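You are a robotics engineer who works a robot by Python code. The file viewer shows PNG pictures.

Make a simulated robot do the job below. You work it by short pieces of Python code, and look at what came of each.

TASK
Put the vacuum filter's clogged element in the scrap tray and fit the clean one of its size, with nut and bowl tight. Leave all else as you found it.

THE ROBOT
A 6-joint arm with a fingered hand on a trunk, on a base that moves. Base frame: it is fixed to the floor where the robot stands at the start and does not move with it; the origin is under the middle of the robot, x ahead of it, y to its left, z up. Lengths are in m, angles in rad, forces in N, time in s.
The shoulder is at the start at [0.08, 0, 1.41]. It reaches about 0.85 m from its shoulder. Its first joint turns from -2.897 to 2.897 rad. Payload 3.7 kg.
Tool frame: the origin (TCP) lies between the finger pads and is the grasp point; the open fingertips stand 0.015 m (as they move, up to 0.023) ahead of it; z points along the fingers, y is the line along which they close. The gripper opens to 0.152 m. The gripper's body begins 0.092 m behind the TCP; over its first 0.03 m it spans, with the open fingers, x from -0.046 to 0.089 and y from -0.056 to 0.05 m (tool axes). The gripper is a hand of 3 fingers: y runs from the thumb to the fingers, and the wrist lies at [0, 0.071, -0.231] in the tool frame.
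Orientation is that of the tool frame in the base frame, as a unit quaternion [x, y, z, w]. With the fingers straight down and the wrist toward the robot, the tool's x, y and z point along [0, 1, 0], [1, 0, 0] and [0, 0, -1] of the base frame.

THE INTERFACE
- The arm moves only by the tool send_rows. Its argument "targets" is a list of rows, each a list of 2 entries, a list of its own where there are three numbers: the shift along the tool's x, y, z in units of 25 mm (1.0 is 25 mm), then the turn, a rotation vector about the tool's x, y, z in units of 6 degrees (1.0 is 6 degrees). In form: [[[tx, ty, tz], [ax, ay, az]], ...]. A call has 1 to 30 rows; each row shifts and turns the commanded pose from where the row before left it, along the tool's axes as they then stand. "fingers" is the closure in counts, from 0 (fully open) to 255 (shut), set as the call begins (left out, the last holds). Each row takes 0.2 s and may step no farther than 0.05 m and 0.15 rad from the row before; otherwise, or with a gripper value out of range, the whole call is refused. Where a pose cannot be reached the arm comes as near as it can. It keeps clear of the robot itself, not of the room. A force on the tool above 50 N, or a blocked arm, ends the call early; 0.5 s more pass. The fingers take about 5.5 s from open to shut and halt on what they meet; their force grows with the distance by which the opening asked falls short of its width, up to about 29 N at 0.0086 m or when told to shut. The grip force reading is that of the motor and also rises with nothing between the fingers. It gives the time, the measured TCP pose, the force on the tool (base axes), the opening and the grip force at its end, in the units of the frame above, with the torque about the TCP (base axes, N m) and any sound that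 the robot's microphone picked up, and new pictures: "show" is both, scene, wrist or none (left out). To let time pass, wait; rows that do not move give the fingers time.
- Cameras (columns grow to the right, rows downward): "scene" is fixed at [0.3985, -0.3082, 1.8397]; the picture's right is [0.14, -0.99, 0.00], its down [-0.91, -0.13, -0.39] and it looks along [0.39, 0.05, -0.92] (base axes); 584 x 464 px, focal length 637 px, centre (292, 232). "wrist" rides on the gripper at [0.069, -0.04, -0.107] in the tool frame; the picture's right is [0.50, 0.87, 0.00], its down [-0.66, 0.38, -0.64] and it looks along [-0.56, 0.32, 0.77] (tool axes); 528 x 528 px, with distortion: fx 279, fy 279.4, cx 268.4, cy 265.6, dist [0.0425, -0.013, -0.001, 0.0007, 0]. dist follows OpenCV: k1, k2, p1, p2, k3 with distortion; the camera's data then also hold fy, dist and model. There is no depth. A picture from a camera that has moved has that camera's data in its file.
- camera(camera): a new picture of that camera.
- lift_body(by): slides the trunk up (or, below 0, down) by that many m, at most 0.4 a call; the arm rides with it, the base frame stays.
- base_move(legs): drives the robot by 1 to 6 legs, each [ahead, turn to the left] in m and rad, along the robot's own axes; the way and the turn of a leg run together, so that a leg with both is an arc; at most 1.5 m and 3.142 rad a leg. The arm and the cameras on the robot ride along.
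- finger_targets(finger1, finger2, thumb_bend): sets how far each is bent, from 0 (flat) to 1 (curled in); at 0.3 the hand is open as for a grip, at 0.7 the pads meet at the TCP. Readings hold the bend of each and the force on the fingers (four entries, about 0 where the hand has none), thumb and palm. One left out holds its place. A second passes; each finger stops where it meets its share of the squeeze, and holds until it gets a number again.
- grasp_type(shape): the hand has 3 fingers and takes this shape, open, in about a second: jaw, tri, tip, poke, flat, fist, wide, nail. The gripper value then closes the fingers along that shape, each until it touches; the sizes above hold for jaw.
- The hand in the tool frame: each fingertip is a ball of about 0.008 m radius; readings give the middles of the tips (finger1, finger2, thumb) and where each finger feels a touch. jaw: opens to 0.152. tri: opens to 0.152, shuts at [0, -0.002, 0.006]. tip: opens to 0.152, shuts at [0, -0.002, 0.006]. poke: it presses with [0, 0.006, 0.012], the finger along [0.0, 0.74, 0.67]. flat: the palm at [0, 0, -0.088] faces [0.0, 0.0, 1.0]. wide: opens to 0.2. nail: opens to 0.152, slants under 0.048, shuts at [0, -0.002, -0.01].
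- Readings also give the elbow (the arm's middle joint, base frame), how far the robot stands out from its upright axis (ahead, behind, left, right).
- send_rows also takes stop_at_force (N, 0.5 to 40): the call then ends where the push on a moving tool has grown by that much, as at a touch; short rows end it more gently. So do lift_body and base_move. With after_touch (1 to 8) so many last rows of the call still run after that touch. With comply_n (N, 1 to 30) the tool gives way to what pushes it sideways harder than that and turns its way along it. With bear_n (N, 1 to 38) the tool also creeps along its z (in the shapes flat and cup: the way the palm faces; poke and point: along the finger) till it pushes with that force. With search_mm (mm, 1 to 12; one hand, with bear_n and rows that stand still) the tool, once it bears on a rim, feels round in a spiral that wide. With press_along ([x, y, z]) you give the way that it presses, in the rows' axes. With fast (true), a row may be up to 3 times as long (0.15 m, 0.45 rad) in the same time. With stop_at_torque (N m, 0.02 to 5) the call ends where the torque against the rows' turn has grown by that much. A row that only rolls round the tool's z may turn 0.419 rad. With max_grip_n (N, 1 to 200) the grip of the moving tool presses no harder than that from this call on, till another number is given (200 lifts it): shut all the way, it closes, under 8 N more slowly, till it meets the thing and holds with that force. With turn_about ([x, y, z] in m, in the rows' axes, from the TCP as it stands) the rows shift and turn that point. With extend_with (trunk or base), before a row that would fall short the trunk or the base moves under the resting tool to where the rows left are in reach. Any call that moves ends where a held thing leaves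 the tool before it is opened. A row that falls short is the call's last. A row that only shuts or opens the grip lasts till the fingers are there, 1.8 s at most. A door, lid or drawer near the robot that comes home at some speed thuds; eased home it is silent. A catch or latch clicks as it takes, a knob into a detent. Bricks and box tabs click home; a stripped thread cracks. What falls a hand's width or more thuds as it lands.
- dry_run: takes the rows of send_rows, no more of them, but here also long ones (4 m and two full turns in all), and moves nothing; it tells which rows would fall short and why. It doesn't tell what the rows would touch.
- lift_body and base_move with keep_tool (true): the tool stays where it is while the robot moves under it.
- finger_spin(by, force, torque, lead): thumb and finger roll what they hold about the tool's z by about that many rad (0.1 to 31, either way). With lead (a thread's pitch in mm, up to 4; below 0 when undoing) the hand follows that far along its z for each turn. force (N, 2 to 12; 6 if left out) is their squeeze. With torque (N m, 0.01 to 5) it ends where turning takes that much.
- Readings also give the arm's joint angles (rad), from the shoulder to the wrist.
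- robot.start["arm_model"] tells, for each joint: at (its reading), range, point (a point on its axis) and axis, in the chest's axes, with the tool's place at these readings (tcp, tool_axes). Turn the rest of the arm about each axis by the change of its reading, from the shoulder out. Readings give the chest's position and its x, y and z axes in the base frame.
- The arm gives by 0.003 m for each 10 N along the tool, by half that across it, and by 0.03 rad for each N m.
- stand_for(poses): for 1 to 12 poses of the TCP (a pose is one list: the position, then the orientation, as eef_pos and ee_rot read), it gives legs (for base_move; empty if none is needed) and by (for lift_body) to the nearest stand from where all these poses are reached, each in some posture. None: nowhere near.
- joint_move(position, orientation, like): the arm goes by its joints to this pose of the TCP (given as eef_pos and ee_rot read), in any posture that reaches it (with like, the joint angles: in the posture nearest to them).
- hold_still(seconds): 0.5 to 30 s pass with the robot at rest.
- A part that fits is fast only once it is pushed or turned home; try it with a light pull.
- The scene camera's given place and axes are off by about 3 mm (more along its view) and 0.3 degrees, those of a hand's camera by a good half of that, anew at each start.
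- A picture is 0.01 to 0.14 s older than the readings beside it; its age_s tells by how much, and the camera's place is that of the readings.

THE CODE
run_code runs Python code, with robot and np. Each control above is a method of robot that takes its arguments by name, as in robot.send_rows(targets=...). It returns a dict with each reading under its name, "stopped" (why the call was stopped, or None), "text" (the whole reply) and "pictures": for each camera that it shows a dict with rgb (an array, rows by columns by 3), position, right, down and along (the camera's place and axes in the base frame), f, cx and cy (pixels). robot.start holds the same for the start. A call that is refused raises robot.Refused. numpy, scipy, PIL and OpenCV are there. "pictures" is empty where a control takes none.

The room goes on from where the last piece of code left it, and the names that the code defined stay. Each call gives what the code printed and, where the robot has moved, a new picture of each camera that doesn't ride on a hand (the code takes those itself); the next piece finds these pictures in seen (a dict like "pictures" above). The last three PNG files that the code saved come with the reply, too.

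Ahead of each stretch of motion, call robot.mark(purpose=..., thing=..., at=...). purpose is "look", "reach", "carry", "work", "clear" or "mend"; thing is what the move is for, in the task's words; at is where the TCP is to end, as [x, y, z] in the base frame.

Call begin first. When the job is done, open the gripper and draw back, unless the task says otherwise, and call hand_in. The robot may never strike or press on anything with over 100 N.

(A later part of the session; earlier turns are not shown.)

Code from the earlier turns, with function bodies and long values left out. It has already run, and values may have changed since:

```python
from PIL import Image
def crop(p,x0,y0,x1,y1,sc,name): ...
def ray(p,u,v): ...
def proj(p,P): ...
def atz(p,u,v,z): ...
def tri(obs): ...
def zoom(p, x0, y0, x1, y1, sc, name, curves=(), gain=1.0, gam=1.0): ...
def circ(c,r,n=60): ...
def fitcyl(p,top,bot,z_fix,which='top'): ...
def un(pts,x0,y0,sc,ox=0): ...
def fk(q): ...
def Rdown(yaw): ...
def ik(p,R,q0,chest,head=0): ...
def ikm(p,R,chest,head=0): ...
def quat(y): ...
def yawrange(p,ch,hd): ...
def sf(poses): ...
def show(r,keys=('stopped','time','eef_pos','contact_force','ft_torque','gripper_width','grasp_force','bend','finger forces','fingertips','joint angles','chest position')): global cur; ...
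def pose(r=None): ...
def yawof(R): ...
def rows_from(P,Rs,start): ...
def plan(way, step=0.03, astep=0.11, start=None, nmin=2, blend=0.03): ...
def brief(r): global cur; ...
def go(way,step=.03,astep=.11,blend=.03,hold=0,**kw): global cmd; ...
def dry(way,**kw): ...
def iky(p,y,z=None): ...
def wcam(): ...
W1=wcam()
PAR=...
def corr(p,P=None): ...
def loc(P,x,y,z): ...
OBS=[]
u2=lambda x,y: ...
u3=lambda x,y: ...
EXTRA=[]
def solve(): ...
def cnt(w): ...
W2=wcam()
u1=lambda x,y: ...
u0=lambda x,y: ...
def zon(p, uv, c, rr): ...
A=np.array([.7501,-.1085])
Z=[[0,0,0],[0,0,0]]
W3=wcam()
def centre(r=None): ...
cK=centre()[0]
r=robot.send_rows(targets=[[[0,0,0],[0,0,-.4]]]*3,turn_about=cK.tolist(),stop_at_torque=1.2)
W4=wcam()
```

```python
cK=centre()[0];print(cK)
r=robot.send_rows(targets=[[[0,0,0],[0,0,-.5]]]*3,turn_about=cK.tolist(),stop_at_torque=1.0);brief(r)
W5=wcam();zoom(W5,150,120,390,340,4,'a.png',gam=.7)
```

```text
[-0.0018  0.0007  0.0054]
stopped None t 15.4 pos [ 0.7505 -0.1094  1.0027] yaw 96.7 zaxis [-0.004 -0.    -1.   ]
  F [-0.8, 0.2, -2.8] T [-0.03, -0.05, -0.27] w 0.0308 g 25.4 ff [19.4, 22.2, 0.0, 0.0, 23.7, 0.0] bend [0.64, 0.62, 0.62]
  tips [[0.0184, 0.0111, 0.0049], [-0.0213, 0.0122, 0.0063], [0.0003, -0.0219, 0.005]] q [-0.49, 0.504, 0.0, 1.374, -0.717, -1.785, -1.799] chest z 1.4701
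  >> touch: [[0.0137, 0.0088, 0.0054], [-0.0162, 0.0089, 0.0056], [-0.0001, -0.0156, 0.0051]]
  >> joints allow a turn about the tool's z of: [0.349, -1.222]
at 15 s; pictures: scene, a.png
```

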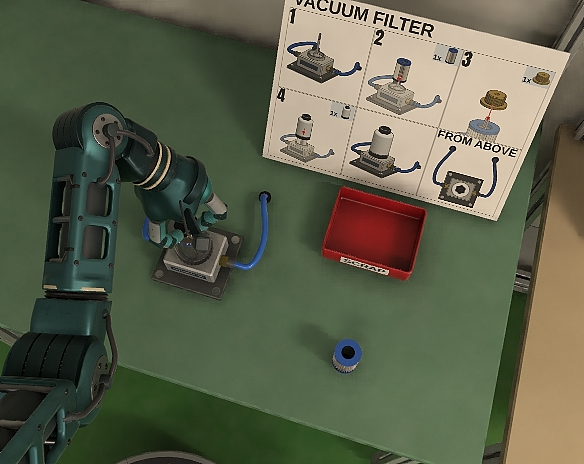

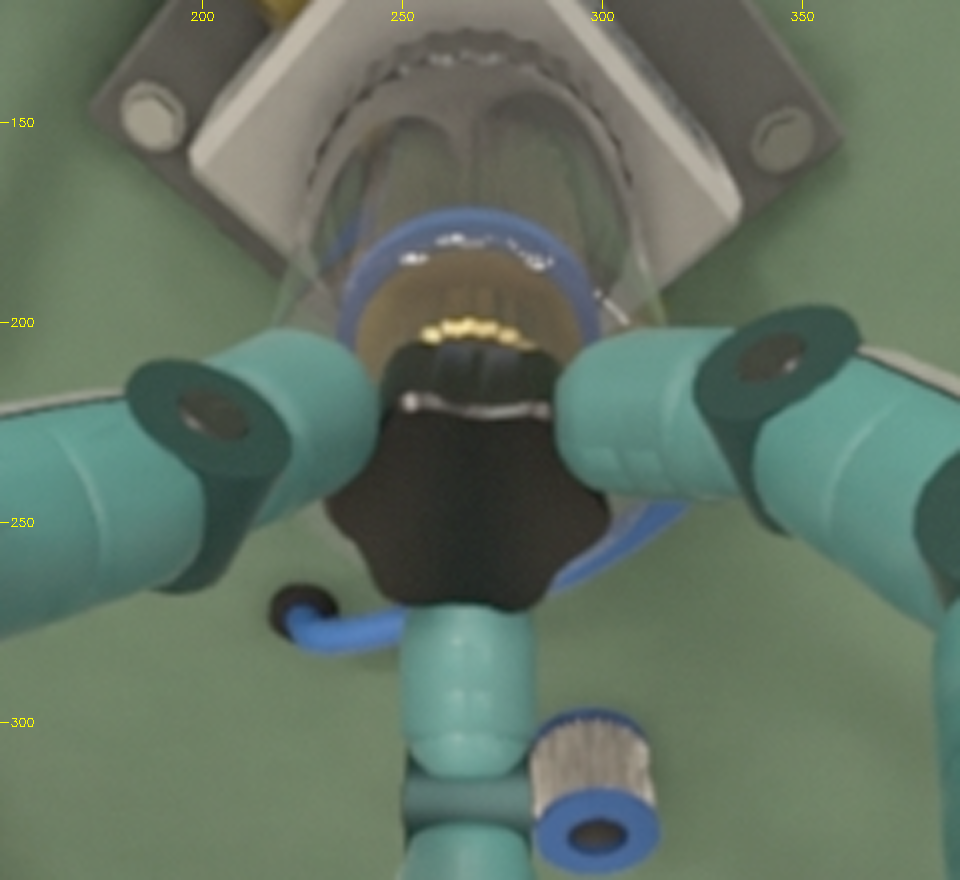

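```python
r=robot.send_rows(targets=[[[0,0,-.002],[0,0,-1.1]]]*4,turn_about=cK.tolist(),stop_at_torque=1.0);brief(r)
W6=wcam()
r=robot.finger_spin(by=-3.1,force=8,lead=-2.5);brief(r)
W7=wcam();Image.fromarray(np.hstack([zoom(q,150,100,390,340,3,None,gam=.7) for q in(W6,W7)])).save('a.png')
```

```text
stopped None t 16.8 pos [ 0.7503 -0.1096  1.0038] yaw 123.6 zaxis [ 0.  0. -1.]
  F [0.0, 0.3, -2.3] T [0.02, -0.03, -0.05] w 0.0307 g 24.6 ff [19.5, 24.0, 0.1, 0.1, 23.9, 0.0] bend [0.64, 0.62, 0.62]
  tips [[0.0184, 0.0105, 0.0047], [-0.0213, 0.0122, 0.0063], [0.0003, -0.0219, 0.005]] q [-0.468, 0.408, 0.0, 1.539, -0.588, -1.55, -2.211] chest z 1.4701
  >> touch: [[0.0127, 0.0094, 0.0053], [-0.0181, 0.0094, 0.0059], [-0.0007, -0.0172, 0.0046]]
  >> joints allow a turn about the tool's z of: [0.873, -0.698]
stopped None t 48.1 pos [ 0.7513 -0.1081  1.0045] yaw 141.4 zaxis [ 0.01  -0.002 -1.   ]
  F [-0.6, 0.1, -0.1] T [-0.03, 0.02, -0.01] w 0.0394 g 0.0 ff [0.0, 0.0, 0.1, 0.0, 0.0, 0.0] bend [0.59, 0.59, 0.6]
  tips [[0.0245, 0.0148, 0.0065], [-0.0243, 0.0147, 0.0071], [0.0004, -0.0292, 0.0073]] q [-0.438, 0.358, 0.0, 1.621, -0.436, -1.415, -2.496] chest z 1.4703
  >> mean force: [0.1, 0.08, -0.04]
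  >> fingers rolled: -3.107
  >> strokes: 4
at 48 s; pictures: scene, a.png
```

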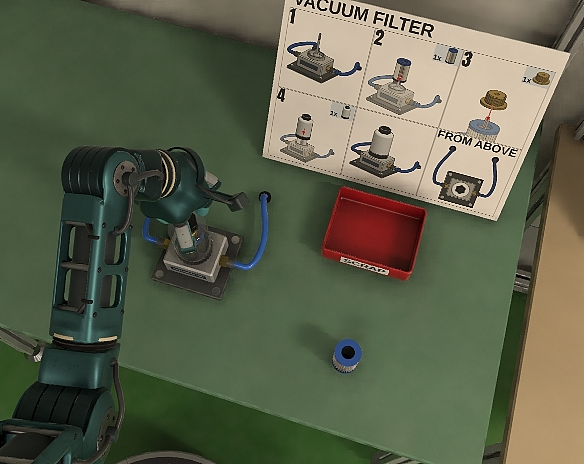

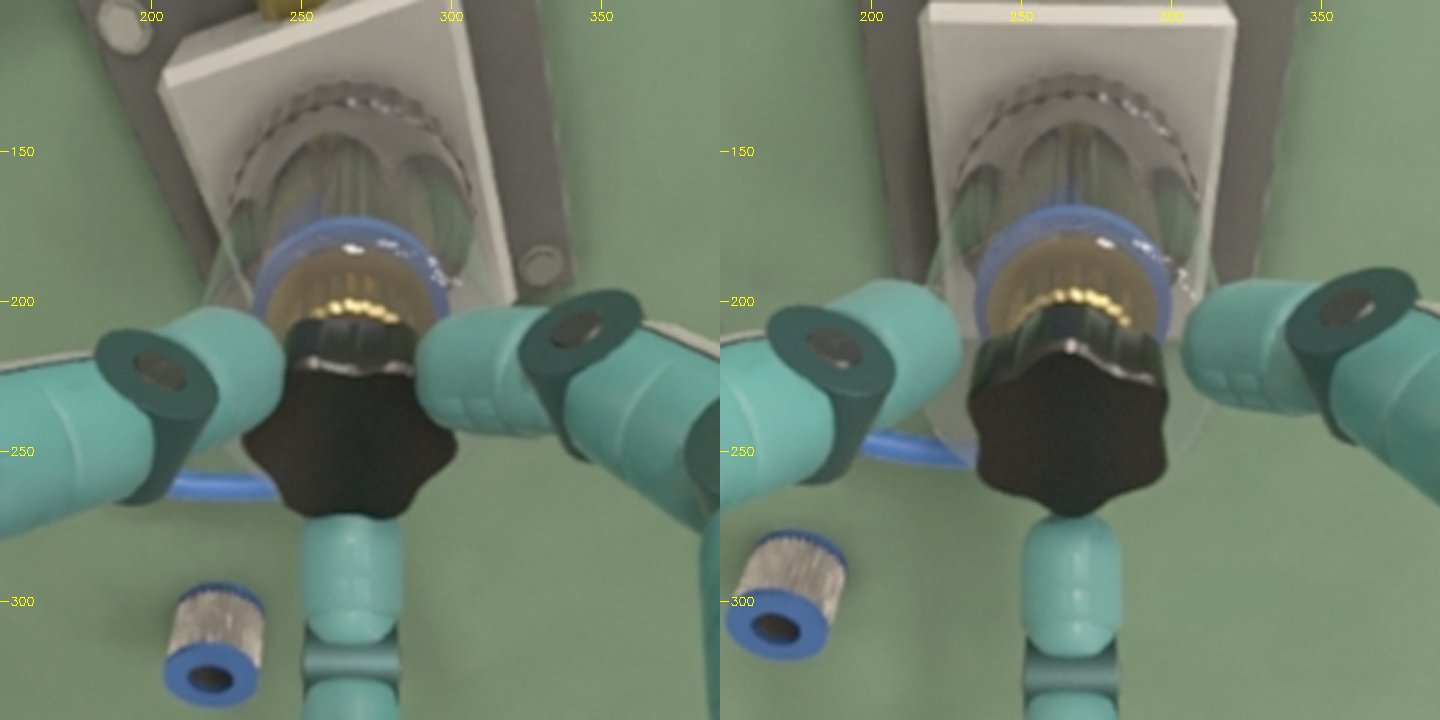

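```python
r=robot.finger_spin(by=-12,force=8,lead=-2.5);brief(r)
W8=wcam();zoom(W8,150,90,390,340,4,'a.png',gam=.7);print(centre())
```

```text
stopped None t 112.2 pos [ 0.751  -0.1086  1.0064] yaw 141.3 zaxis [-0.002 -0.001 -1.   ]
  F [0.4, -0.2, 0.2] T [0.04, -0.02, -0.02] w 0.0386 g 0.0 ff [0.1, 0.1, 0.1, 0.1, 0.0, 0.0] bend [0.59, 0.59, 0.6]
  tips [[0.0245, 0.0148, 0.0065], [-0.0245, 0.0137, 0.007], [0.0002, -0.0288, 0.007]] q [-0.438, 0.368, 0.0, 1.613, -0.433, -1.429, -2.498] chest z 1.4703
  >> mean force: [0.02, -0.04, -0.08]
  >> fingers rolled: -6.283
  >> strokes: 8
(array([ 0.0003, -0.0003,  0.0068]), np.float64(0.02850139204443112), array([ 0.751 , -0.109 ,  0.9996]))
at 112 s; pictures: scene, a.png
```

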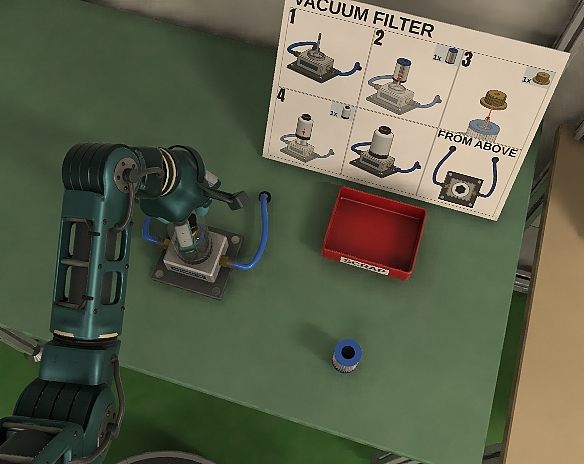

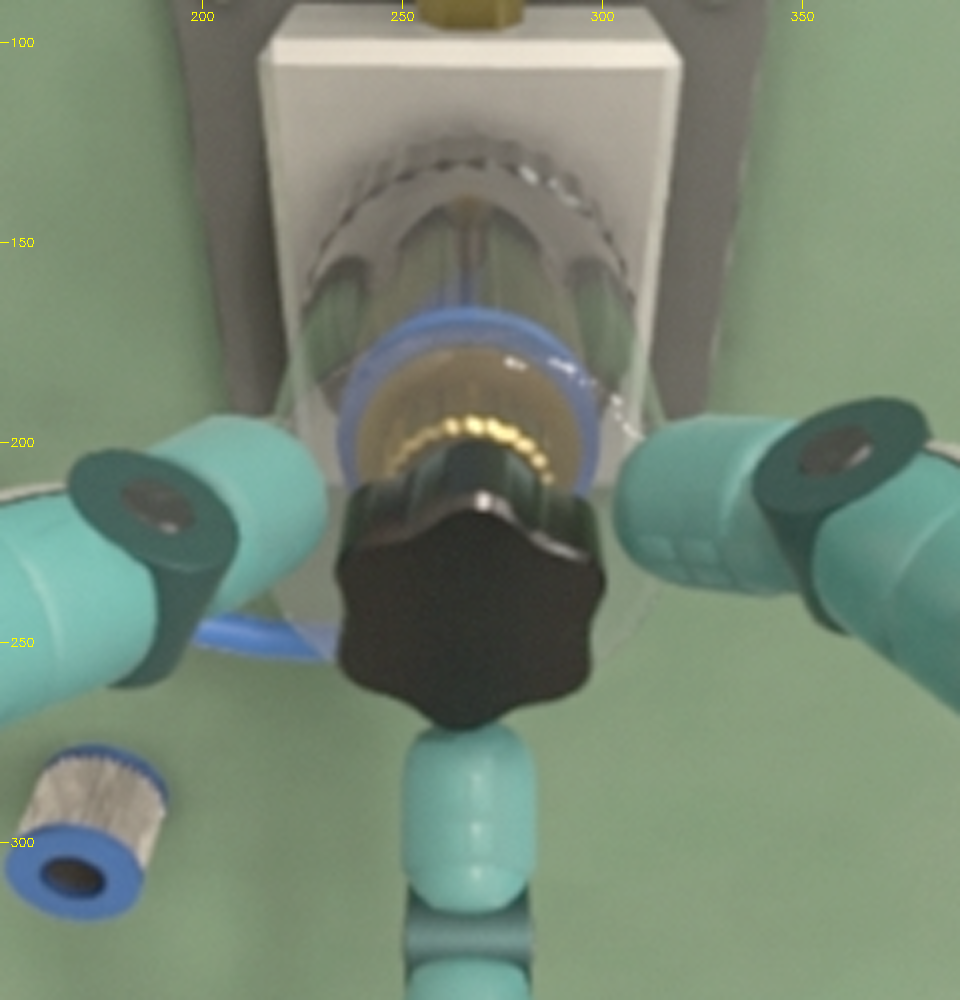

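```python
r=robot.finger_spin(by=-6.28,force=8,lead=-3);brief(r)
W9=wcam();zoom(W9,150,90,390,340,4,'a.png',gam=.7);print(centre())
```

```text
stopped None t 172.6 pos [ 0.7523 -0.1075  1.0074] yaw 141.4 zaxis [-0.012 -0.008 -1.   ]
  F [-0.1, -0.3, -0.1] T [0.0, -0.04, 0.01] w 0.041 g 0.0 ff [0.1, 0.1, 0.0, 0.0, 0.0, 0.0] bend [0.59, 0.59, 0.59]
  tips [[0.0247, 0.0154, 0.0065], [-0.0252, 0.0139, 0.0068], [0.0004, -0.0289, 0.0063]] q [-0.443, 0.375, 0.0, 1.607, -0.44, -1.436, -2.505] chest z 1.4703
  >> mean force: [0.29, 0.13, 0.18]
  >> fingers rolled: -4.032
  >> strokes: 7
(array([0.0002, 0.    , 0.0065]), np.float64(0.028930918880168615), array([ 0.7521, -0.1077,  1.0009]))
at 173 s; pictures: scene, a.png
```

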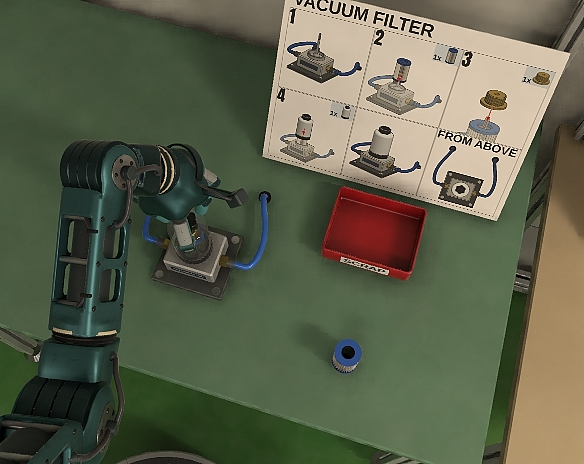

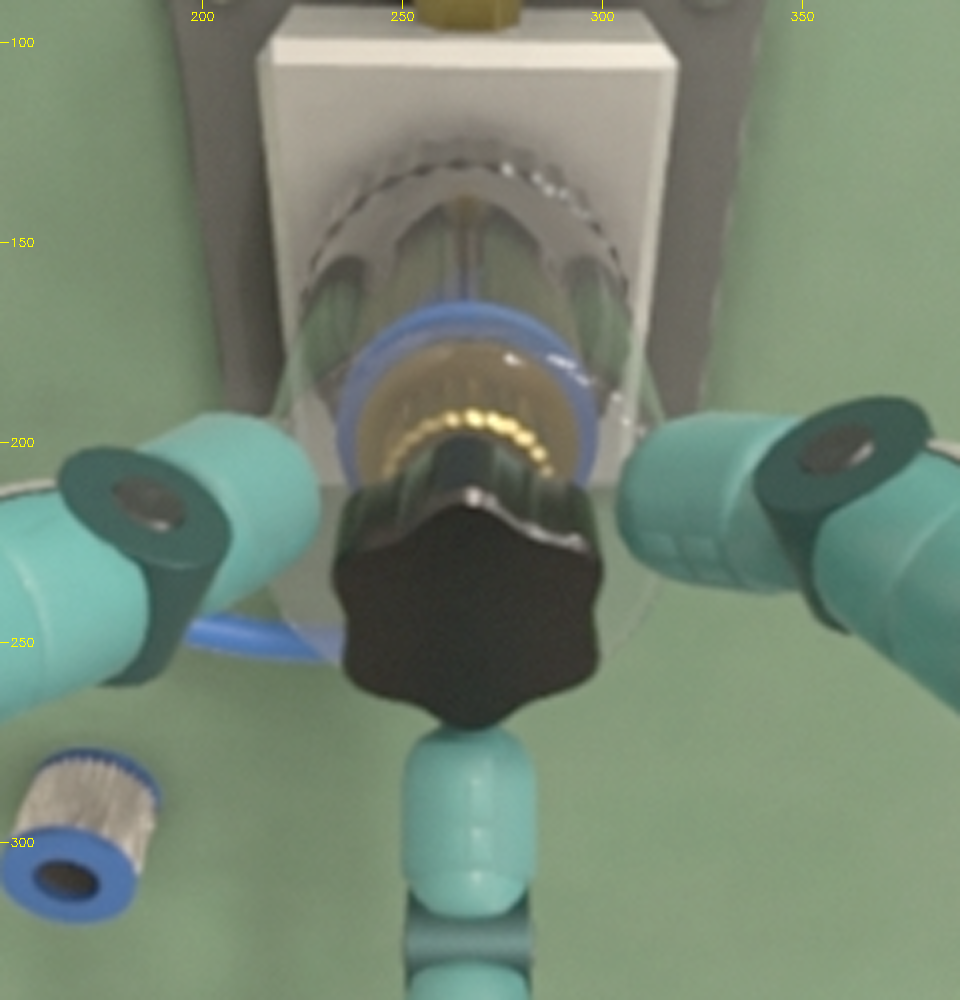

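```python
print([k for k in r if k not in('text','pictures')])
A=np.array([.7520,-.1081])
cmd=pose()
r=go([([*A,1.0085],111)],astep=.14,fingers=cnt(.044))
r=robot.send_rows(targets=[Z],fingers=255,max_grip_n=12);brief(r);print(centre())
r=go([([*A,1.009],150)],astep=.14,stop_at_torque=.5)
r=go([([*A,1.013],150)],step=.002,stop_at_force=4,hold=2);print(centre())
W10=wcam();zoom(W10,150,90,390,340,4,'a.png',gam=.7)
```

```text
['stopped', 'time', 'eef_pos', 'ee_rot', 'contact_force', 'mean force', 'ft_torque', 'gripper_width', 'grasp_force', 'shape', 'bend', 'finger forces', 'fingertips', 'joint angles', 'elbow', 'trunk travel left (down, up)', 'robot x, y, heading', 'stands out', 'chest position', 'chest axes', 'fingers rolled', 'strokes']
stopped None t 174.3 pos [ 0.7496 -0.1091  1.0083] yaw 111.1 zaxis [-0.     0.002 -1.   ]
  F [0.2, 0.2, 0.7] T [0.02, 0.01, 0.01] w 0.0427 g 0.1 ff [0.1, 0.0, 0.0, 0.0, 0.1, 0.1] bend [0.58, 0.58, 0.59]
  tips [[0.0261, 0.0152, 0.0057], [-0.0262, 0.015, 0.0054], [0.0003, -0.0296, 0.0059]] q [-0.485, 0.454, 0.0, 1.48, -0.667, -1.67, -2.019] chest z 1.4703
  >> joints allow a turn about the tool's z of: [0.698, -0.873]
stopped None t 175.4 pos [ 0.7501 -0.1095  1.0078] yaw 111.1 zaxis [-0.002  0.002 -1.   ]
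  F [-1.1, 0.0, 0.8] T [-0.01, -0.02, -0.03] w 0.03 g 12.3 ff [10.3, 9.8, 0.0, 0.0, 10.8, 0.0] bend [0.63, 0.62, 0.62]
  tips [[0.0186, 0.011, 0.0058], [-0.0205, 0.0118, 0.0058], [0.0, -0.0225, 0.0062]] q [-0.485, 0.456, 0.0, 1.477, -0.667, -1.669, -2.021] chest z 1.4702
  >> mean force: [-0.12, -0.29, 0.23]
  >> touch: [[0.0139, 0.0078, 0.0062], [-0.0162, 0.0101, 0.0054], [-0.0013, -0.0158, 0.0059]]
  >> joints allow a turn about the tool's z of: [0.698, -0.873]
(array([-0.0012,  0.0001,  0.0059]), np.float64(0.022600677911095546), array([ 0.7512, -0.109 ,  1.0019]))
stopped None t 177.3 pos [ 0.7517 -0.1102  1.0079] yaw 150.0 zaxis [ 0.006 -0.003 -1.   ]
  F [-1.3, -1.8, -1.2] T [0.0, 0.01, -0.03] w 0.0296 g 12.3 ff [11.1, 9.8, 0.1, 0.0, 11.3, 0.0] bend [0.63, 0.62, 0.62]
  tips [[0.0186, 0.011, 0.0058], [-0.0205, 0.0118, 0.0058], [0.0, -0.0225, 0.0062]] q [-0.417, 0.346, 0.0, 1.656, -0.34, -1.381, -2.653] chest z 1.4708
  >> touch: [[0.0147, 0.0097, 0.006], [-0.0159, 0.0097, 0.0058], [-0.0012, -0.0167, 0.0061]]
  >> joints allow a turn about the tool's z of: [1.222, -0.175]
stopped stopped in row 4: the force on the tool changed by as much as was asked; the commanded pose now lies on the row's line, as far along as the tool got t 178.6 pos [ 0.7517 -0.1102  1.0078] yaw 149.9 zaxis [ 0.006 -0.003 -1.   ]
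  F [-1.5, -2.3, -0.6] T [0.02, -0.01, -0.05] w 0.0294 g 11.5 ff [11.3, 9.8, 0.0, 0.0, 11.4, 0.0] bend [0.63, 0.62, 0.62]
  tips [[0.0186, 0.011, 0.0058], [-0.0205, 0.0118, 0.0058], [0.0, -0.0225, 0.0062]] q [-0.417, 0.346, 0.0, 1.656, -0.342, -1.379, -2.651] chest z 1.4708
  >> touch: [[0.0146, 0.0098, 0.0065], [-0.0159, 0.0106, 0.0057], [-0.0009, -0.0169, 0.0057]]
  >> joints allow a turn about the tool's z of: [1.222, -0.175]
  >> stopped in row 4: the force on the tool changed by as much as was asked; the commanded pose now lies on the row's line, as far along as the tool got
(array([-0.0012,  0.0001,  0.0059]), np.float64(0.022600677911095546), array([ 0.7523, -0.1092,  1.0019]))
at 179 s; pictures: scene, a.png
```

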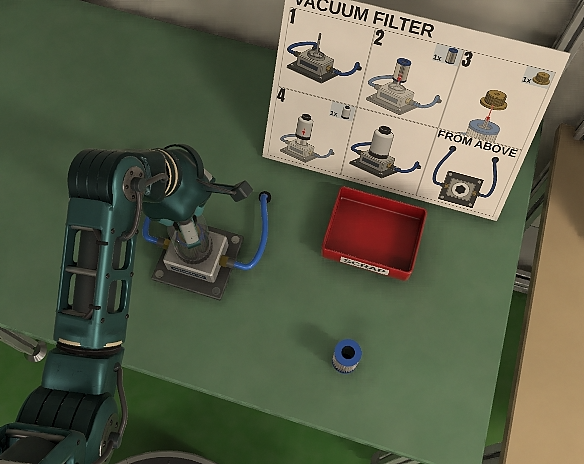

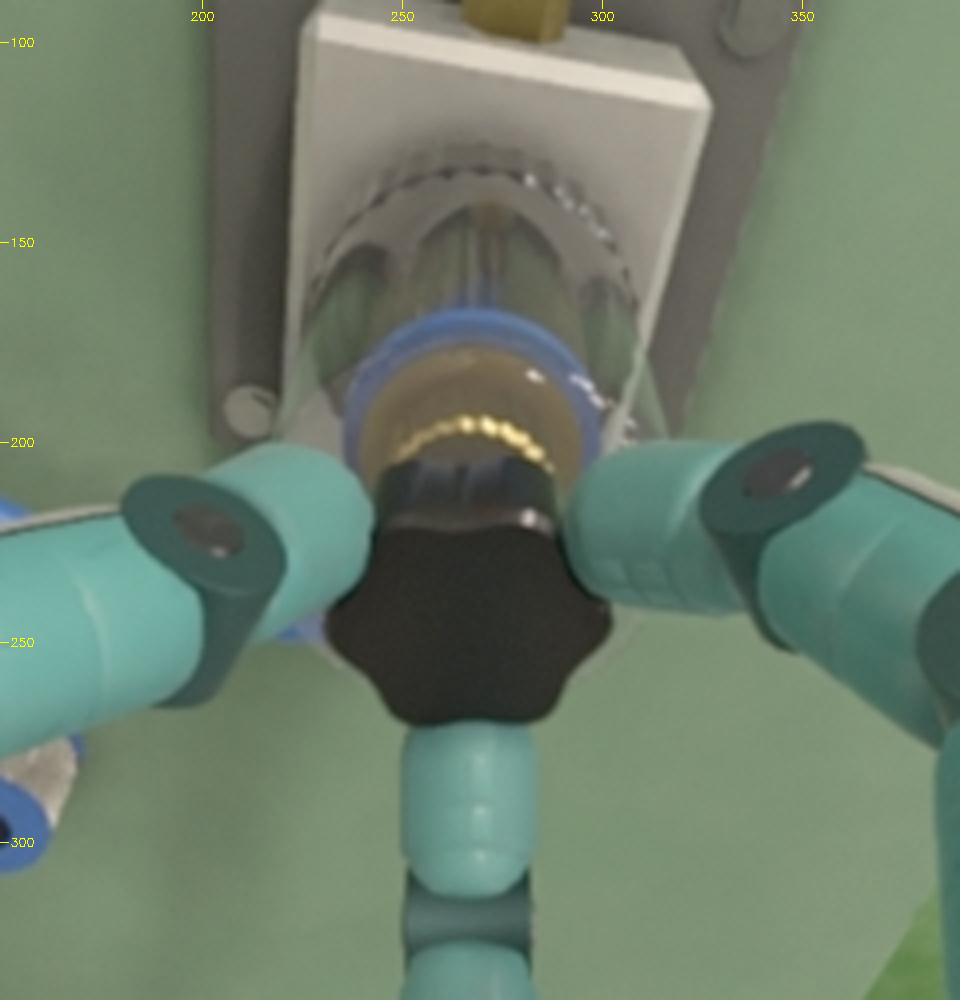

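```python
A=np.array([.7518,-.1087])
def q1(r):
    global cur
    cur=r;p,R=pose(r);print(r['time'],p,'yaw %.1f'%yawof(R),R[:2,2].round(3),'F',r.get('mean force',r['contact_force']),'Tz',r['ft_torque'][2],'w',r['gripper_width'],r['stopped'] or '',r.get('sound',''))
    for k in r:
        if k not in('stopped','text','pictures','time','eef_pos','ee_rot','contact_force','mean force','ft_torque','gripper_width','grasp_force','shape','bend','finger forces','fingertips','joint angles','elbow','trunk travel left (down, up)','robot x, y, heading','stands out','chest position','chest axes','touch',"joints allow a turn about the tool's z of"): print('   >>',k,r[k])
def gq(way,step=.03,astep=.11,blend=.03,hold=0,**kw):
    global cmd
    rows,end=plan(way,step,astep,blend=blend);rows+=[Z]*hold
    r=robot.send_rows(targets=rows,**kw);q1(r)
    cmd=end if not r['stopped'] and 'bear_n' not in kw and 'comply_n' not in kw else pose(r)
    return r
z=1.008;nst=0
for i in range(6):
    r=robot.send_rows(targets=[Z],fingers=cnt(.043))
    r=gq([([*A,z],90)],astep=.135)
    r=robot.send_rows(targets=[Z],fingers=255,max_grip_n=12);q1(r);print('   centre',centre()[2]);z0=r['eef_pos'][2]
    r=gq([([*A,z+.0003],135),([*A,z+.002],150)],astep=.135,hold=2,stop_at_torque=.5);nst+=1
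    if r['stopped'] or r['mean force'][2]>-1.8: break
    z+=.0003
W10=wcam();zoom(W10,150,90,390,340,4,'a.png',gam=.7)
```

```text
182.3 [ 0.7514 -0.1064  1.0081] yaw 90.3 [-0.002  0.002] F [0.2, 0.9, 0.1] Tz 0.0 w 0.0429  
183.7 [ 0.7514 -0.1066  1.0076] yaw 90.0 [-0.004  0.   ] F [0.12, -0.4, 0.06] Tz 0.0 w 0.0329  
   centre [ 0.751  -0.1087  1.002 ]
186.5 [ 0.7502 -0.1078  1.0089] yaw 150.2 [-0.009 -0.001] F [-2.68, -0.89, -3.75] Tz -0.01 w 0.033  
190.5 [ 0.7505 -0.1071  1.0093] yaw 90.2 [-0.002  0.004] F [0.1, 0.0, 0.8] Tz -0.05 w 0.0427  
191.9 [ 0.7513 -0.1084  1.0083] yaw 90.2 [-0.004  0.004] F [0.03, -0.43, -0.18] Tz -0.02 w 0.031  
   centre [ 0.7519 -0.1094  1.002 ]
194.8 [ 0.7508 -0.1072  1.0095] yaw 150.4 [-0.006 -0.001] F [-0.89, -3.36, -2.64] Tz -0.03 w 0.0304  
199.4 [ 0.7497 -0.107   1.0091] yaw 90.1 [-0.006  0.002] F [0.1, 0.1, 0.8] Tz -0.01 w 0.0424  
200.5 [ 0.7494 -0.1069  1.0088] yaw 90.1 [-0.008  0.002] F [-0.13, -0.48, 0.25] Tz 0.0 w 0.031  
   centre [ 0.7514 -0.1087  1.0028]
203.4 [ 0.7528 -0.1069  1.0098] yaw 150.2 [-0.006  0.003] F [0.17, -0.62, 0.23] Tz -0.01 w 0.0319
at 203 s; pictures: scene, a.png
```

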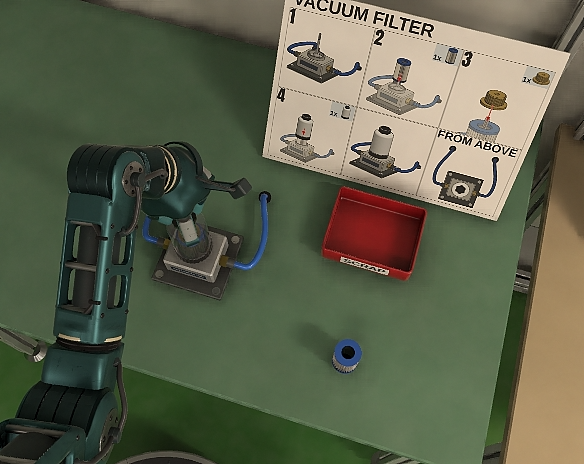

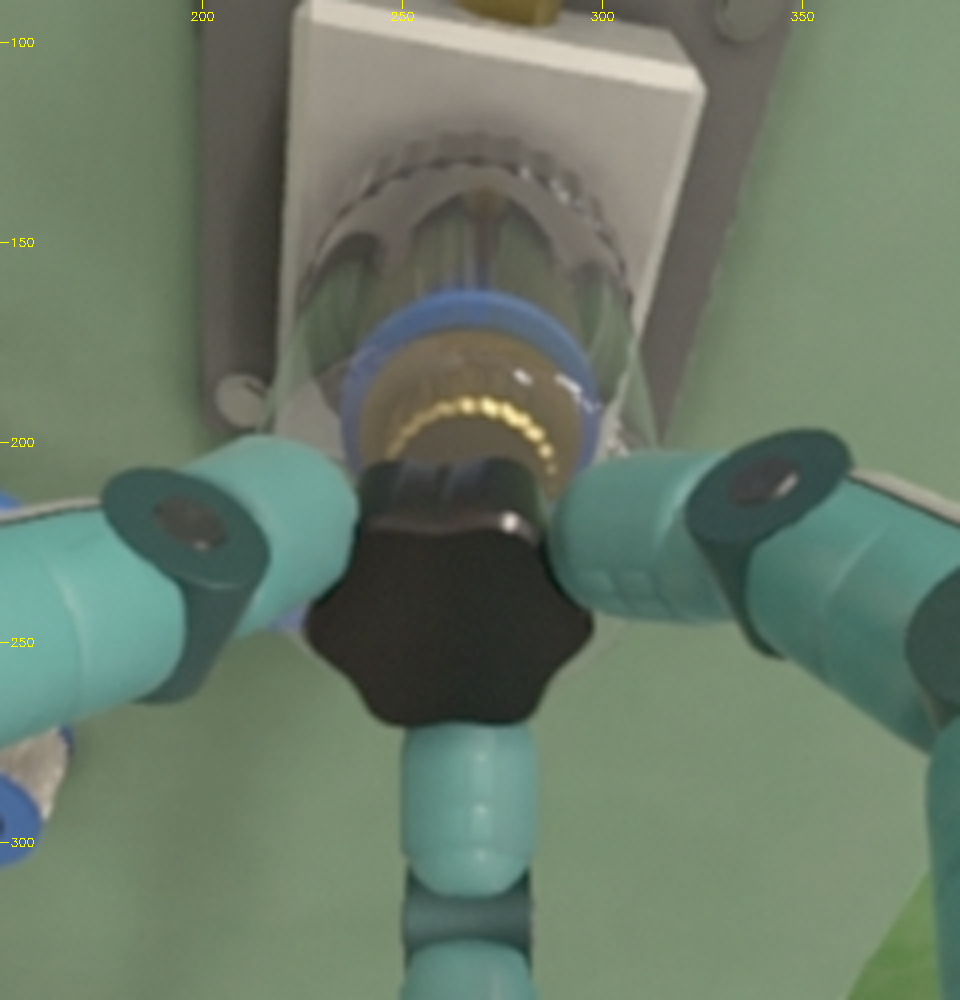

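```python
print(centre())
cB=centre()[0]
cmd=pose()
def tcp_for(xy,z,yaw,c): 
    R=Rdown(yaw) if np.isscalar(yaw) else yaw
    return np.r_[np.array(xy)-(R@np.r_[c[:2],0])[:2],z]
robot.mark(purpose='carry',thing='bowl of the vacuum filter',at=[.645,.03,.958])
r=go([(tcp_for(A,1.03,150,cB),150)],step=.005,stop_at_force=4);print(centre())
W11=wcam();zoom(W11,150,90,390,340,4,'a.png',gam=.7)
```

```text
(array([-0.0013, -0.0018,  0.0059]), np.float64(0.022610658017977615), array([ 0.755 , -0.1066,  1.0039]))
stopped stopped in row 7: the held thing left the tool; the commanded pose is now the measured one t 205.1 pos [ 0.7488 -0.1096  1.0308] yaw 150.1 zaxis [ 0.005  0.003 -1.   ]
  F [0.3, -0.2, -1.0] T [-0.01, -0.01, 0.01] w 0.019 g 0.0 ff [0.1, 0.1, 0.1, 0.0, 0.0, 0.0] bend [0.69, 0.68, 0.65]
  tips [[0.0096, 0.006, 0.0047], [-0.0125, 0.0063, 0.0042], [0.0003, -0.0152, 0.005]] q [-0.414, 0.361, 0.0, 1.724, -0.328, -1.461, -2.684] chest z 1.4704
  >> joints allow a turn about the tool's z of: [1.222, -0.175]
  >> stopped in row 7: the held thing left the tool; the commanded pose is now the measured one
(array([-0.0016, -0.0017,  0.0046]), np.float64(0.013582135277504537), array([ 0.7511, -0.1091,  1.0262]))
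at 206 s; pictures: scene, a.png
```

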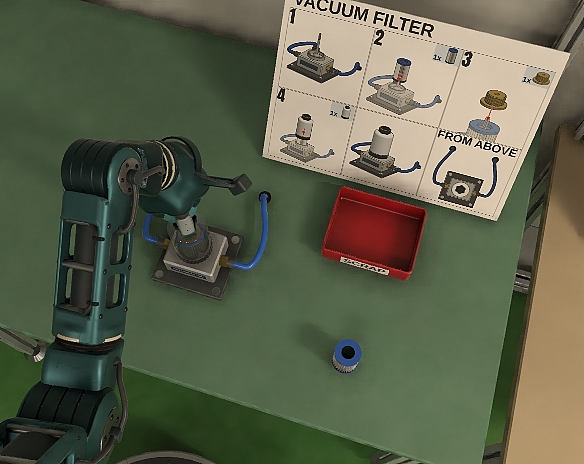

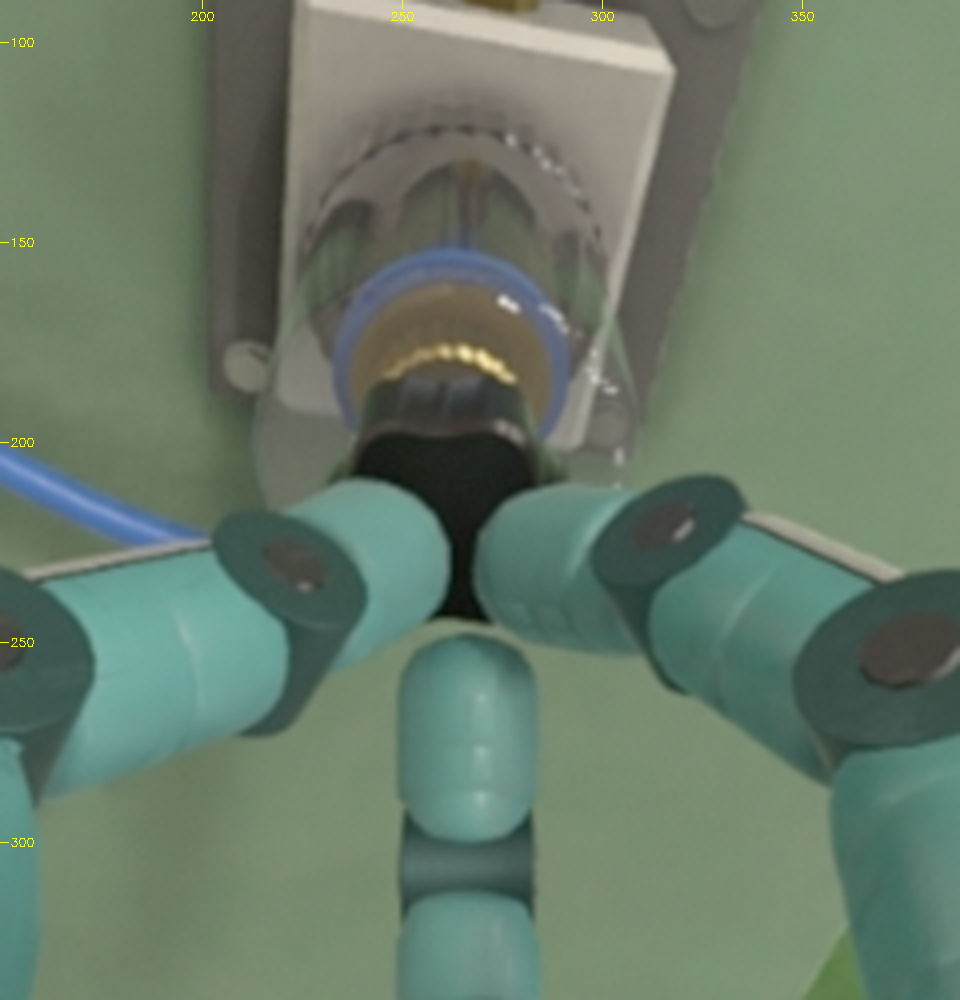

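```python
for n in ('W1','W2','W3','W6','W7','W9','W10','W11'):
    p=globals()[n];t,R=p['tcp'];print(n,R.T@(p['position']-t),R.T@p['along'])
zoom(W11,185,75,345,255,6,'a.png',gam=.6)
zoom(W11,0,0,528,528,2,'b.png',gam=.8)
```

```text
W1 [ 0.0694 -0.0406 -0.108 ] [-0.5571  0.3231  0.765 ]
W2 [ 0.0698 -0.0392 -0.1082] [-0.5579  0.3209  0.7654]
W3 [ 0.0696 -0.04   -0.108 ] [-0.5573  0.3232  0.7647]
W6 [ 0.0682 -0.0403 -0.1071] [-0.5569  0.3246  0.7645]
W7 [ 0.0682 -0.0397 -0.1078] [-0.5568  0.3221  0.7656]
W9 [ 0.0691 -0.0394 -0.1075] [-0.5587  0.3224  0.7641]
W10 [ 0.0702 -0.0398 -0.1068] [-0.5565  0.3208  0.7665]
W11 [ 0.0689 -0.039  -0.1075] [-0.5573  0.3224  0.7651]
at 206 s; pictures: a.png, b.png
```

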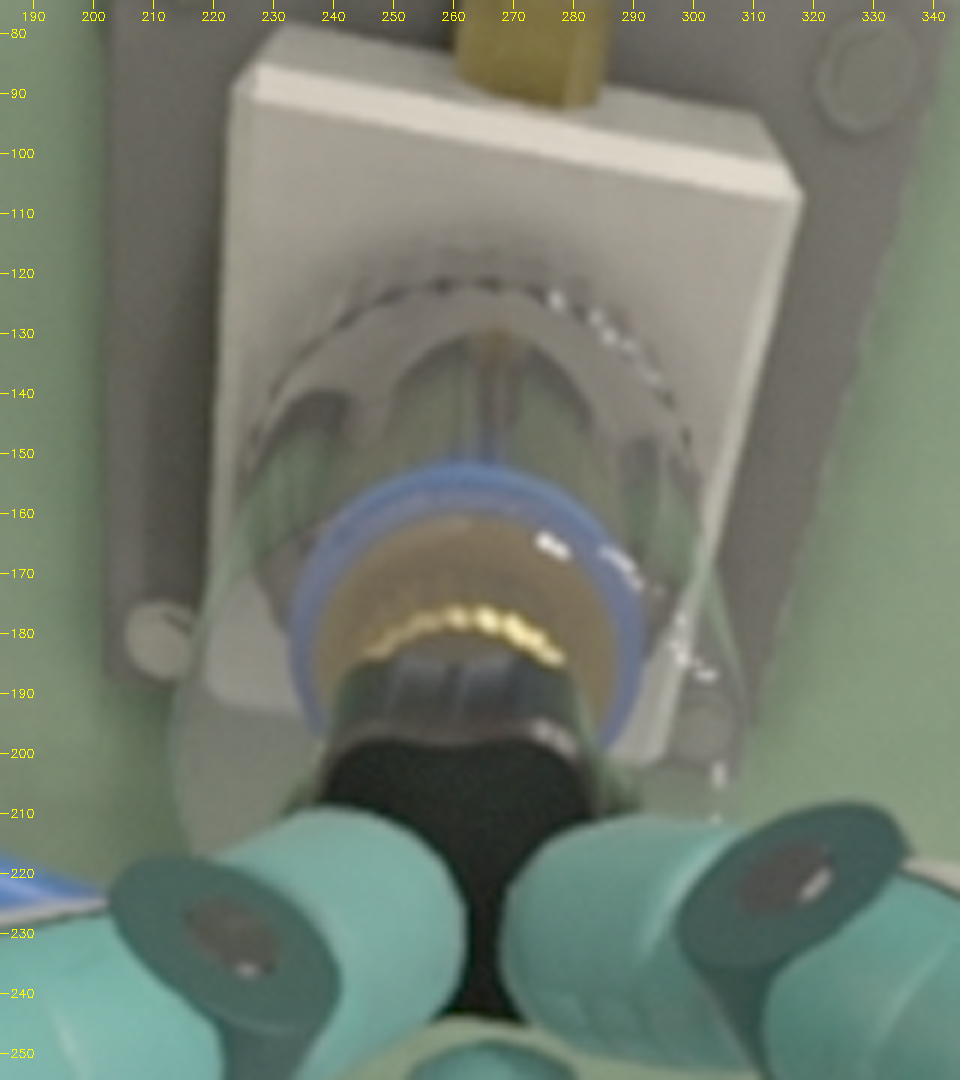

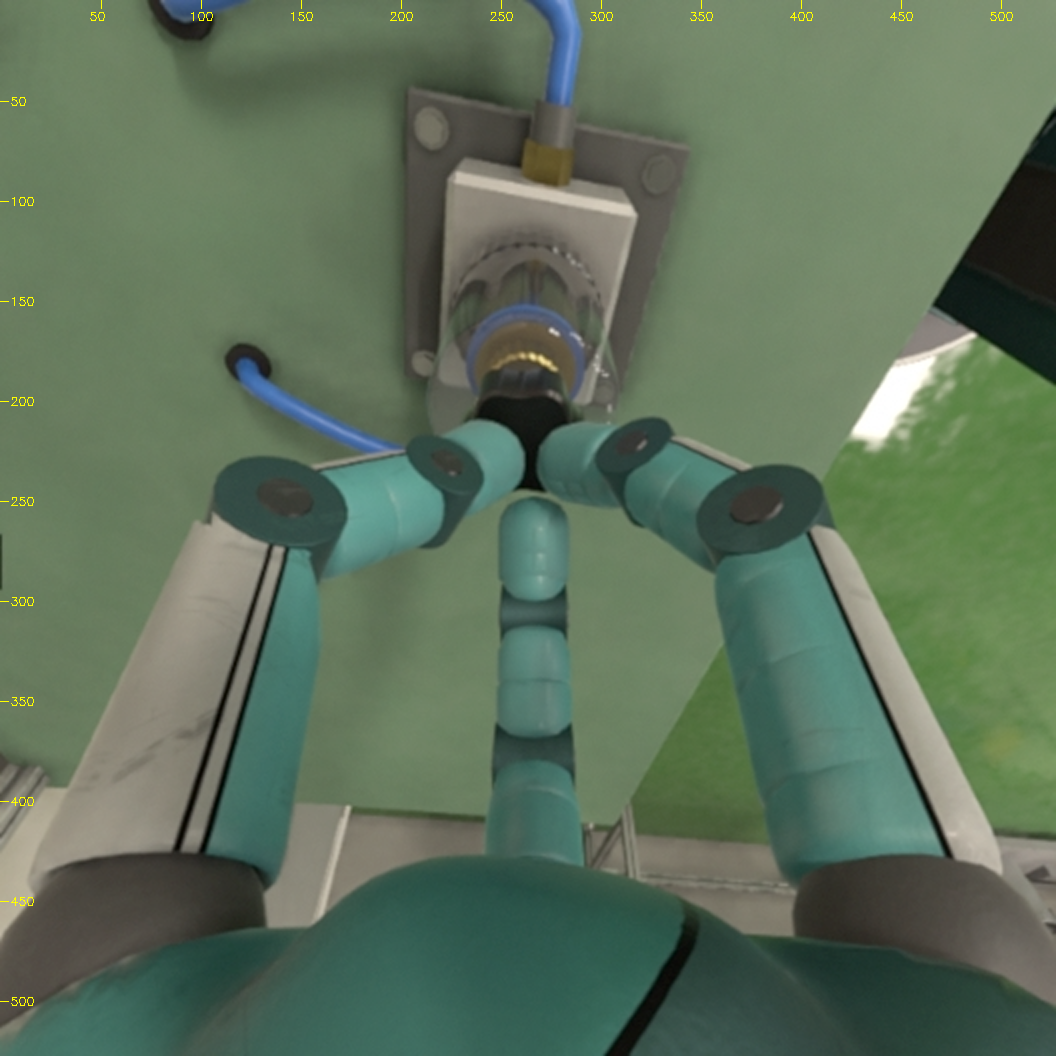

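```python
def U(x0,y0,sc,ox=0): return lambda x,y:un([(x,y)],x0,y0,sc,ox)[0]
u1=U(185,75,6)
OBS.append((W11,dict(bBR=u0(431,128),bFR=u1(866,75),bBL=u1(163,640),kBR=u1(247,85),kFR=u1(797,188),pBR=u0(409,88),pFR=u0(689,148),g1=u0(248,362)),dict(etop=[u1(288,645),u1(645,655)],fl=[u1(316,670),u1(612,675),u1(468,516)])))
u1=U(150,120,4)
OBS.append((W3,dict(bBR=u1(175,202),bFL=u1(790,52),kBR=u1(208,233),kFL=u1(744,138),ftop=u1(782,785),pFL=u1(860,25),pBR=u1(122,210),L5=u1(326,508),L2=u1(611,510),L4=u1(405,408),L3=u1(537,409)),dict(etop=[u1(337,335),u1(600,330)])))
OBS.append((W5,dict(bBR=u1(153,117),bFL=u1(783,140),kBR=u1(197,160),kFL=u1(735,210),ftop=u1(598,835),pFL=u1(846,142),pBR=u1(89,107)),{}))
EXTRA.append(lambda P:[(P['ax']-.7516)/.0004,(P['ay']+.1087)/.0004])
solve()
u1=U(185,75,6)
Aa=np.array([PAR['ax'],PAR['ay']])
print('knob top now',zon(W11,u1(385,727),Aa,PAR['rknob']),zon(W11,u1(555,735),Aa,PAR['rknob']),'far valley',zon(W11,u1(460,1014),Aa,.0152),'foot',zon(W11,u1(385,657),Aa,PAR['rknob']))
u1=U(185,110,6);print('at first',zon(W2,u1(418,534),Aa,PAR['rknob']),zon(W2,u1(490,824),Aa,.0152),zon(W2,u1(418,466),Aa,PAR['rknob']))
u1=U(150,90,4)
for n,q,a,b in(('W8',W8,(482,503),(463,730)),('W9',W9,(468,497),(474,729))):print(n,zon(q,u1(*a),Aa,PAR['rknob']),zon(q,u1(*b),Aa,PAR['rknob']))
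```

```text
rms 0.73 max 3.1
rms 0.58 max 1.5
rms 0.63 max 1.9
rms 1.27 max 3.6
rms 0.53 max 1.0
rms 1.21 max 3.6
rms 0.83 max 1.7
ax=0.7514(0.2), ay=-0.1081(0.2), th=-0.1621(2.7), bx=0.0471(0.3), by=0.0491(0.3), zb=0.8615(2.1), zt=0.8490(2.8), kx=0.0344(0.3), ky=0.0399(0.2), zk=0.8942(2.0), zknob=0.9994(1.8), rknob=0.0174(0.2), pk=-0.1599(10.0), ze=0.9553(2.4), re=0.0204(0.2), rfl=0.0167(0.3), zfl=0.9598(2.3), nx=0.6177(1.0), ny=-0.3674(0.5), nh=0.0611(1.4), fx=0.8975(1.1), fy=0.0516(1.1), fh=0.0378(1.0), g1x=0.9016(1.3), g1y=-0.0615(1.0), g2x=0.8797(1.5), g2y=-0.1988(0.8), px=0.0569(0.3), py=0.0595(0.3), zp=0.8582(2.1), s0=0.0031(2.4), s1=-0.0028(2.3), s2=-0.0008(2.3), s3=-0.0003(2.4), s4=0.0023(2.4), s5=-0.0070(2.2), w0=0.0006(0.4), w1=-0.0005(1.2), w2=0.0002(1.5), w3=-0.0040(2.7), w4=0.0019(1.7), w5=-0.0008(1.6)
knob top now [np.float64(1.0075), np.float64(0.947)] [np.float64(1.0065), np.float64(0.9486)] far valley [np.float64(1.0466), np.float64(1.0048)] foot [np.float64(0.9932), np.float64(0.9289)]
at first [np.float64(0.9985), np.float64(0.9402)] [np.float64(1.0396), np.float64(0.9986)] [np.float64(0.9845), np.float64(0.922)]
W8 [np.float64(1.0053), np.float64(0.9457)] [np.float64(1.0429), np.float64(1.0039)]
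W9 [np.float64(1.0074), np.float64(0.9456)] [np.float64(1.0457), np.float64(1.0059)]
at 206 s; pictures: none, as the robot has not moved
```

```python
A=np.array([.7515,-.1084])
robot.mark(purpose='mend',thing='bowl of the vacuum filter',at=[*A,1.0062])
cmd=pose()
r=robot.send_rows(targets=[Z],fingers=cnt(.046));q1(r)
r=gq([([*A,1.0062],149)],step=.008,stop_at_force=4)
r=robot.send_rows(targets=[Z,Z,Z],fingers=255,max_grip_n=20);brief(r);print(centre())
W12=wcam();zoom(W12,150,90,390,340,4,'a.png',gam=.7)
```

```text
206.6 [ 0.7485 -0.1096  1.0306] yaw 150.1 [0.004 0.005] F [0.33, 0.13, -0.02] Tz -0.04 w 0.0443  
208.4 [ 0.7525 -0.1078  1.0063] yaw 149.1 [0.004 0.005] F [0.9, -0.1, 1.7] Tz -0.04 w 0.0444  
stopped None t 209.7 pos [ 0.7514 -0.1077  1.0082] yaw 149.1 zaxis [ 0.002  0.004 -1.   ]
  F [0.7, -0.4, 2.3] T [-0.03, 0.04, -0.01] w 0.0375 g 19.9 ff [18.4, 17.8, 0.0, 0.0, 19.3, 0.0] bend [0.59, 0.59, 0.61]
  tips [[0.0256, 0.0151, 0.007], [-0.025, 0.0146, 0.0075], [-0.0008, -0.0272, 0.0066]] q [-0.419, 0.349, 0.0, 1.646, -0.346, -1.386, -2.634] chest z 1.4704
  >> mean force: [0.45, -0.43, 2.2]
  >> touch: [[0.0268, 0.0115, 0.0153], [-0.0247, 0.0147, 0.0162], [0.001, -0.0288, 0.0159]]
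  >> joints allow a turn about the tool's z of: [1.222, -0.349]
(array([0.0004, 0.0014, 0.007 ]), np.float64(0.028645478414709307), array([ 0.75  , -0.1073,  1.0012]))
at 210 s; pictures: scene, a.png
```

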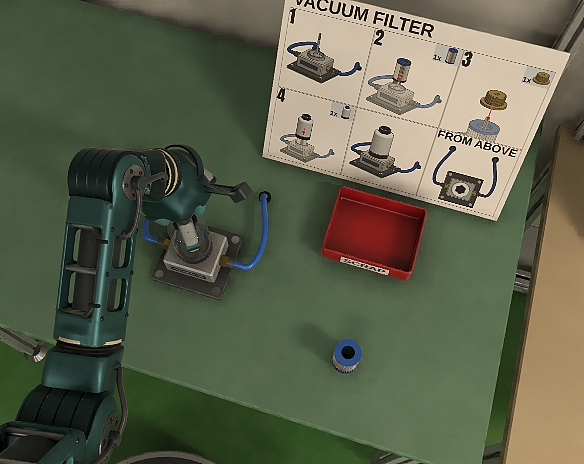

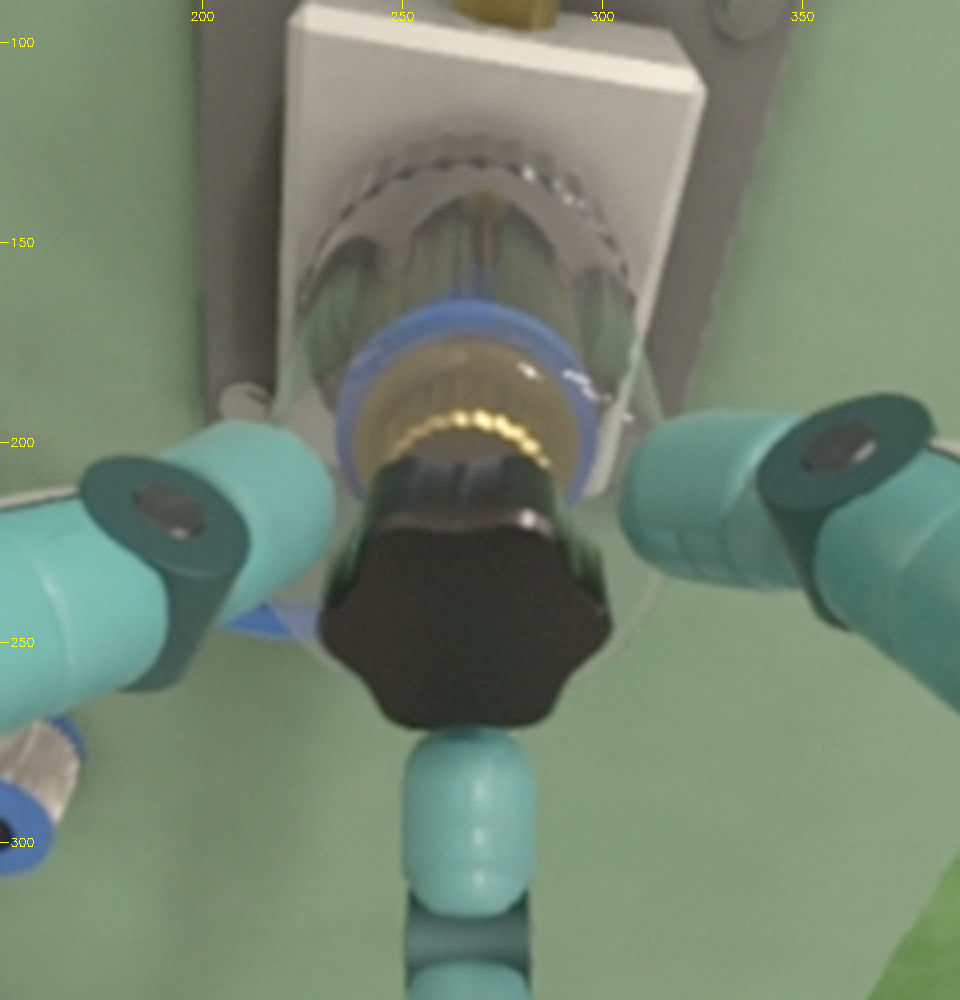

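```python
robot.mark(purpose='mend',thing='bowl of the vacuum filter',at=[*A,.982])
r=robot.send_rows(targets=[Z],fingers=cnt(.076));q1(r)
r=gq([([*A,.982],140)],step=.008,stop_at_force=4)
r=robot.send_rows(targets=[Z,Z,Z],fingers=255,max_grip_n=15);brief(r);print(centre())
W12=wcam();zoom(W12,130,90,410,360,3.5,'a.png',gam=.7)
```

```text
210.7 [ 0.7512 -0.1077  1.0052] yaw 149.2 [0.004 0.005] F [0.43, -0.29, 1.01] Tz -0.04 w 0.0764  
212.4 [ 0.7531 -0.1071  0.9826] yaw 140.2 [-0.001  0.006] F [-0.4, 0.5, 0.4] Tz -0.01 w 0.0756  
stopped None t 214.3 pos [ 0.7533 -0.1075  0.9821] yaw 140.2 zaxis [ 0.002  0.005 -1.   ]
  F [1.8, -1.7, 0.4] T [-0.05, -0.03, -0.06] w 0.0526 g 14.6 ff [12.2, 12.0, 0.0, 0.1, 14.2, 0.0] bend [0.57, 0.57, 0.56]
  tips [[0.0298, 0.017, 0.0059], [-0.0288, 0.0173, 0.0056], [-0.0002, -0.0342, 0.006]] q [-0.44, 0.351, 0.0, 1.546, -0.449, -1.358, -2.44] chest z 1.4703
  >> mean force: [0.3, -0.27, 0.14]
  >> touch: [[0.0248, 0.014, 0.0055], [-0.0248, 0.0156, 0.0065], [0.0008, -0.0286, 0.0062]]
  >> joints allow a turn about the tool's z of: [1.396, -0.524]
(array([ 0.0004, -0.0002,  0.0058]), np.float64(0.034036348752101014), array([ 0.7532, -0.1079,  0.9763]))
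at 214 s; pictures: scene, a.png
```

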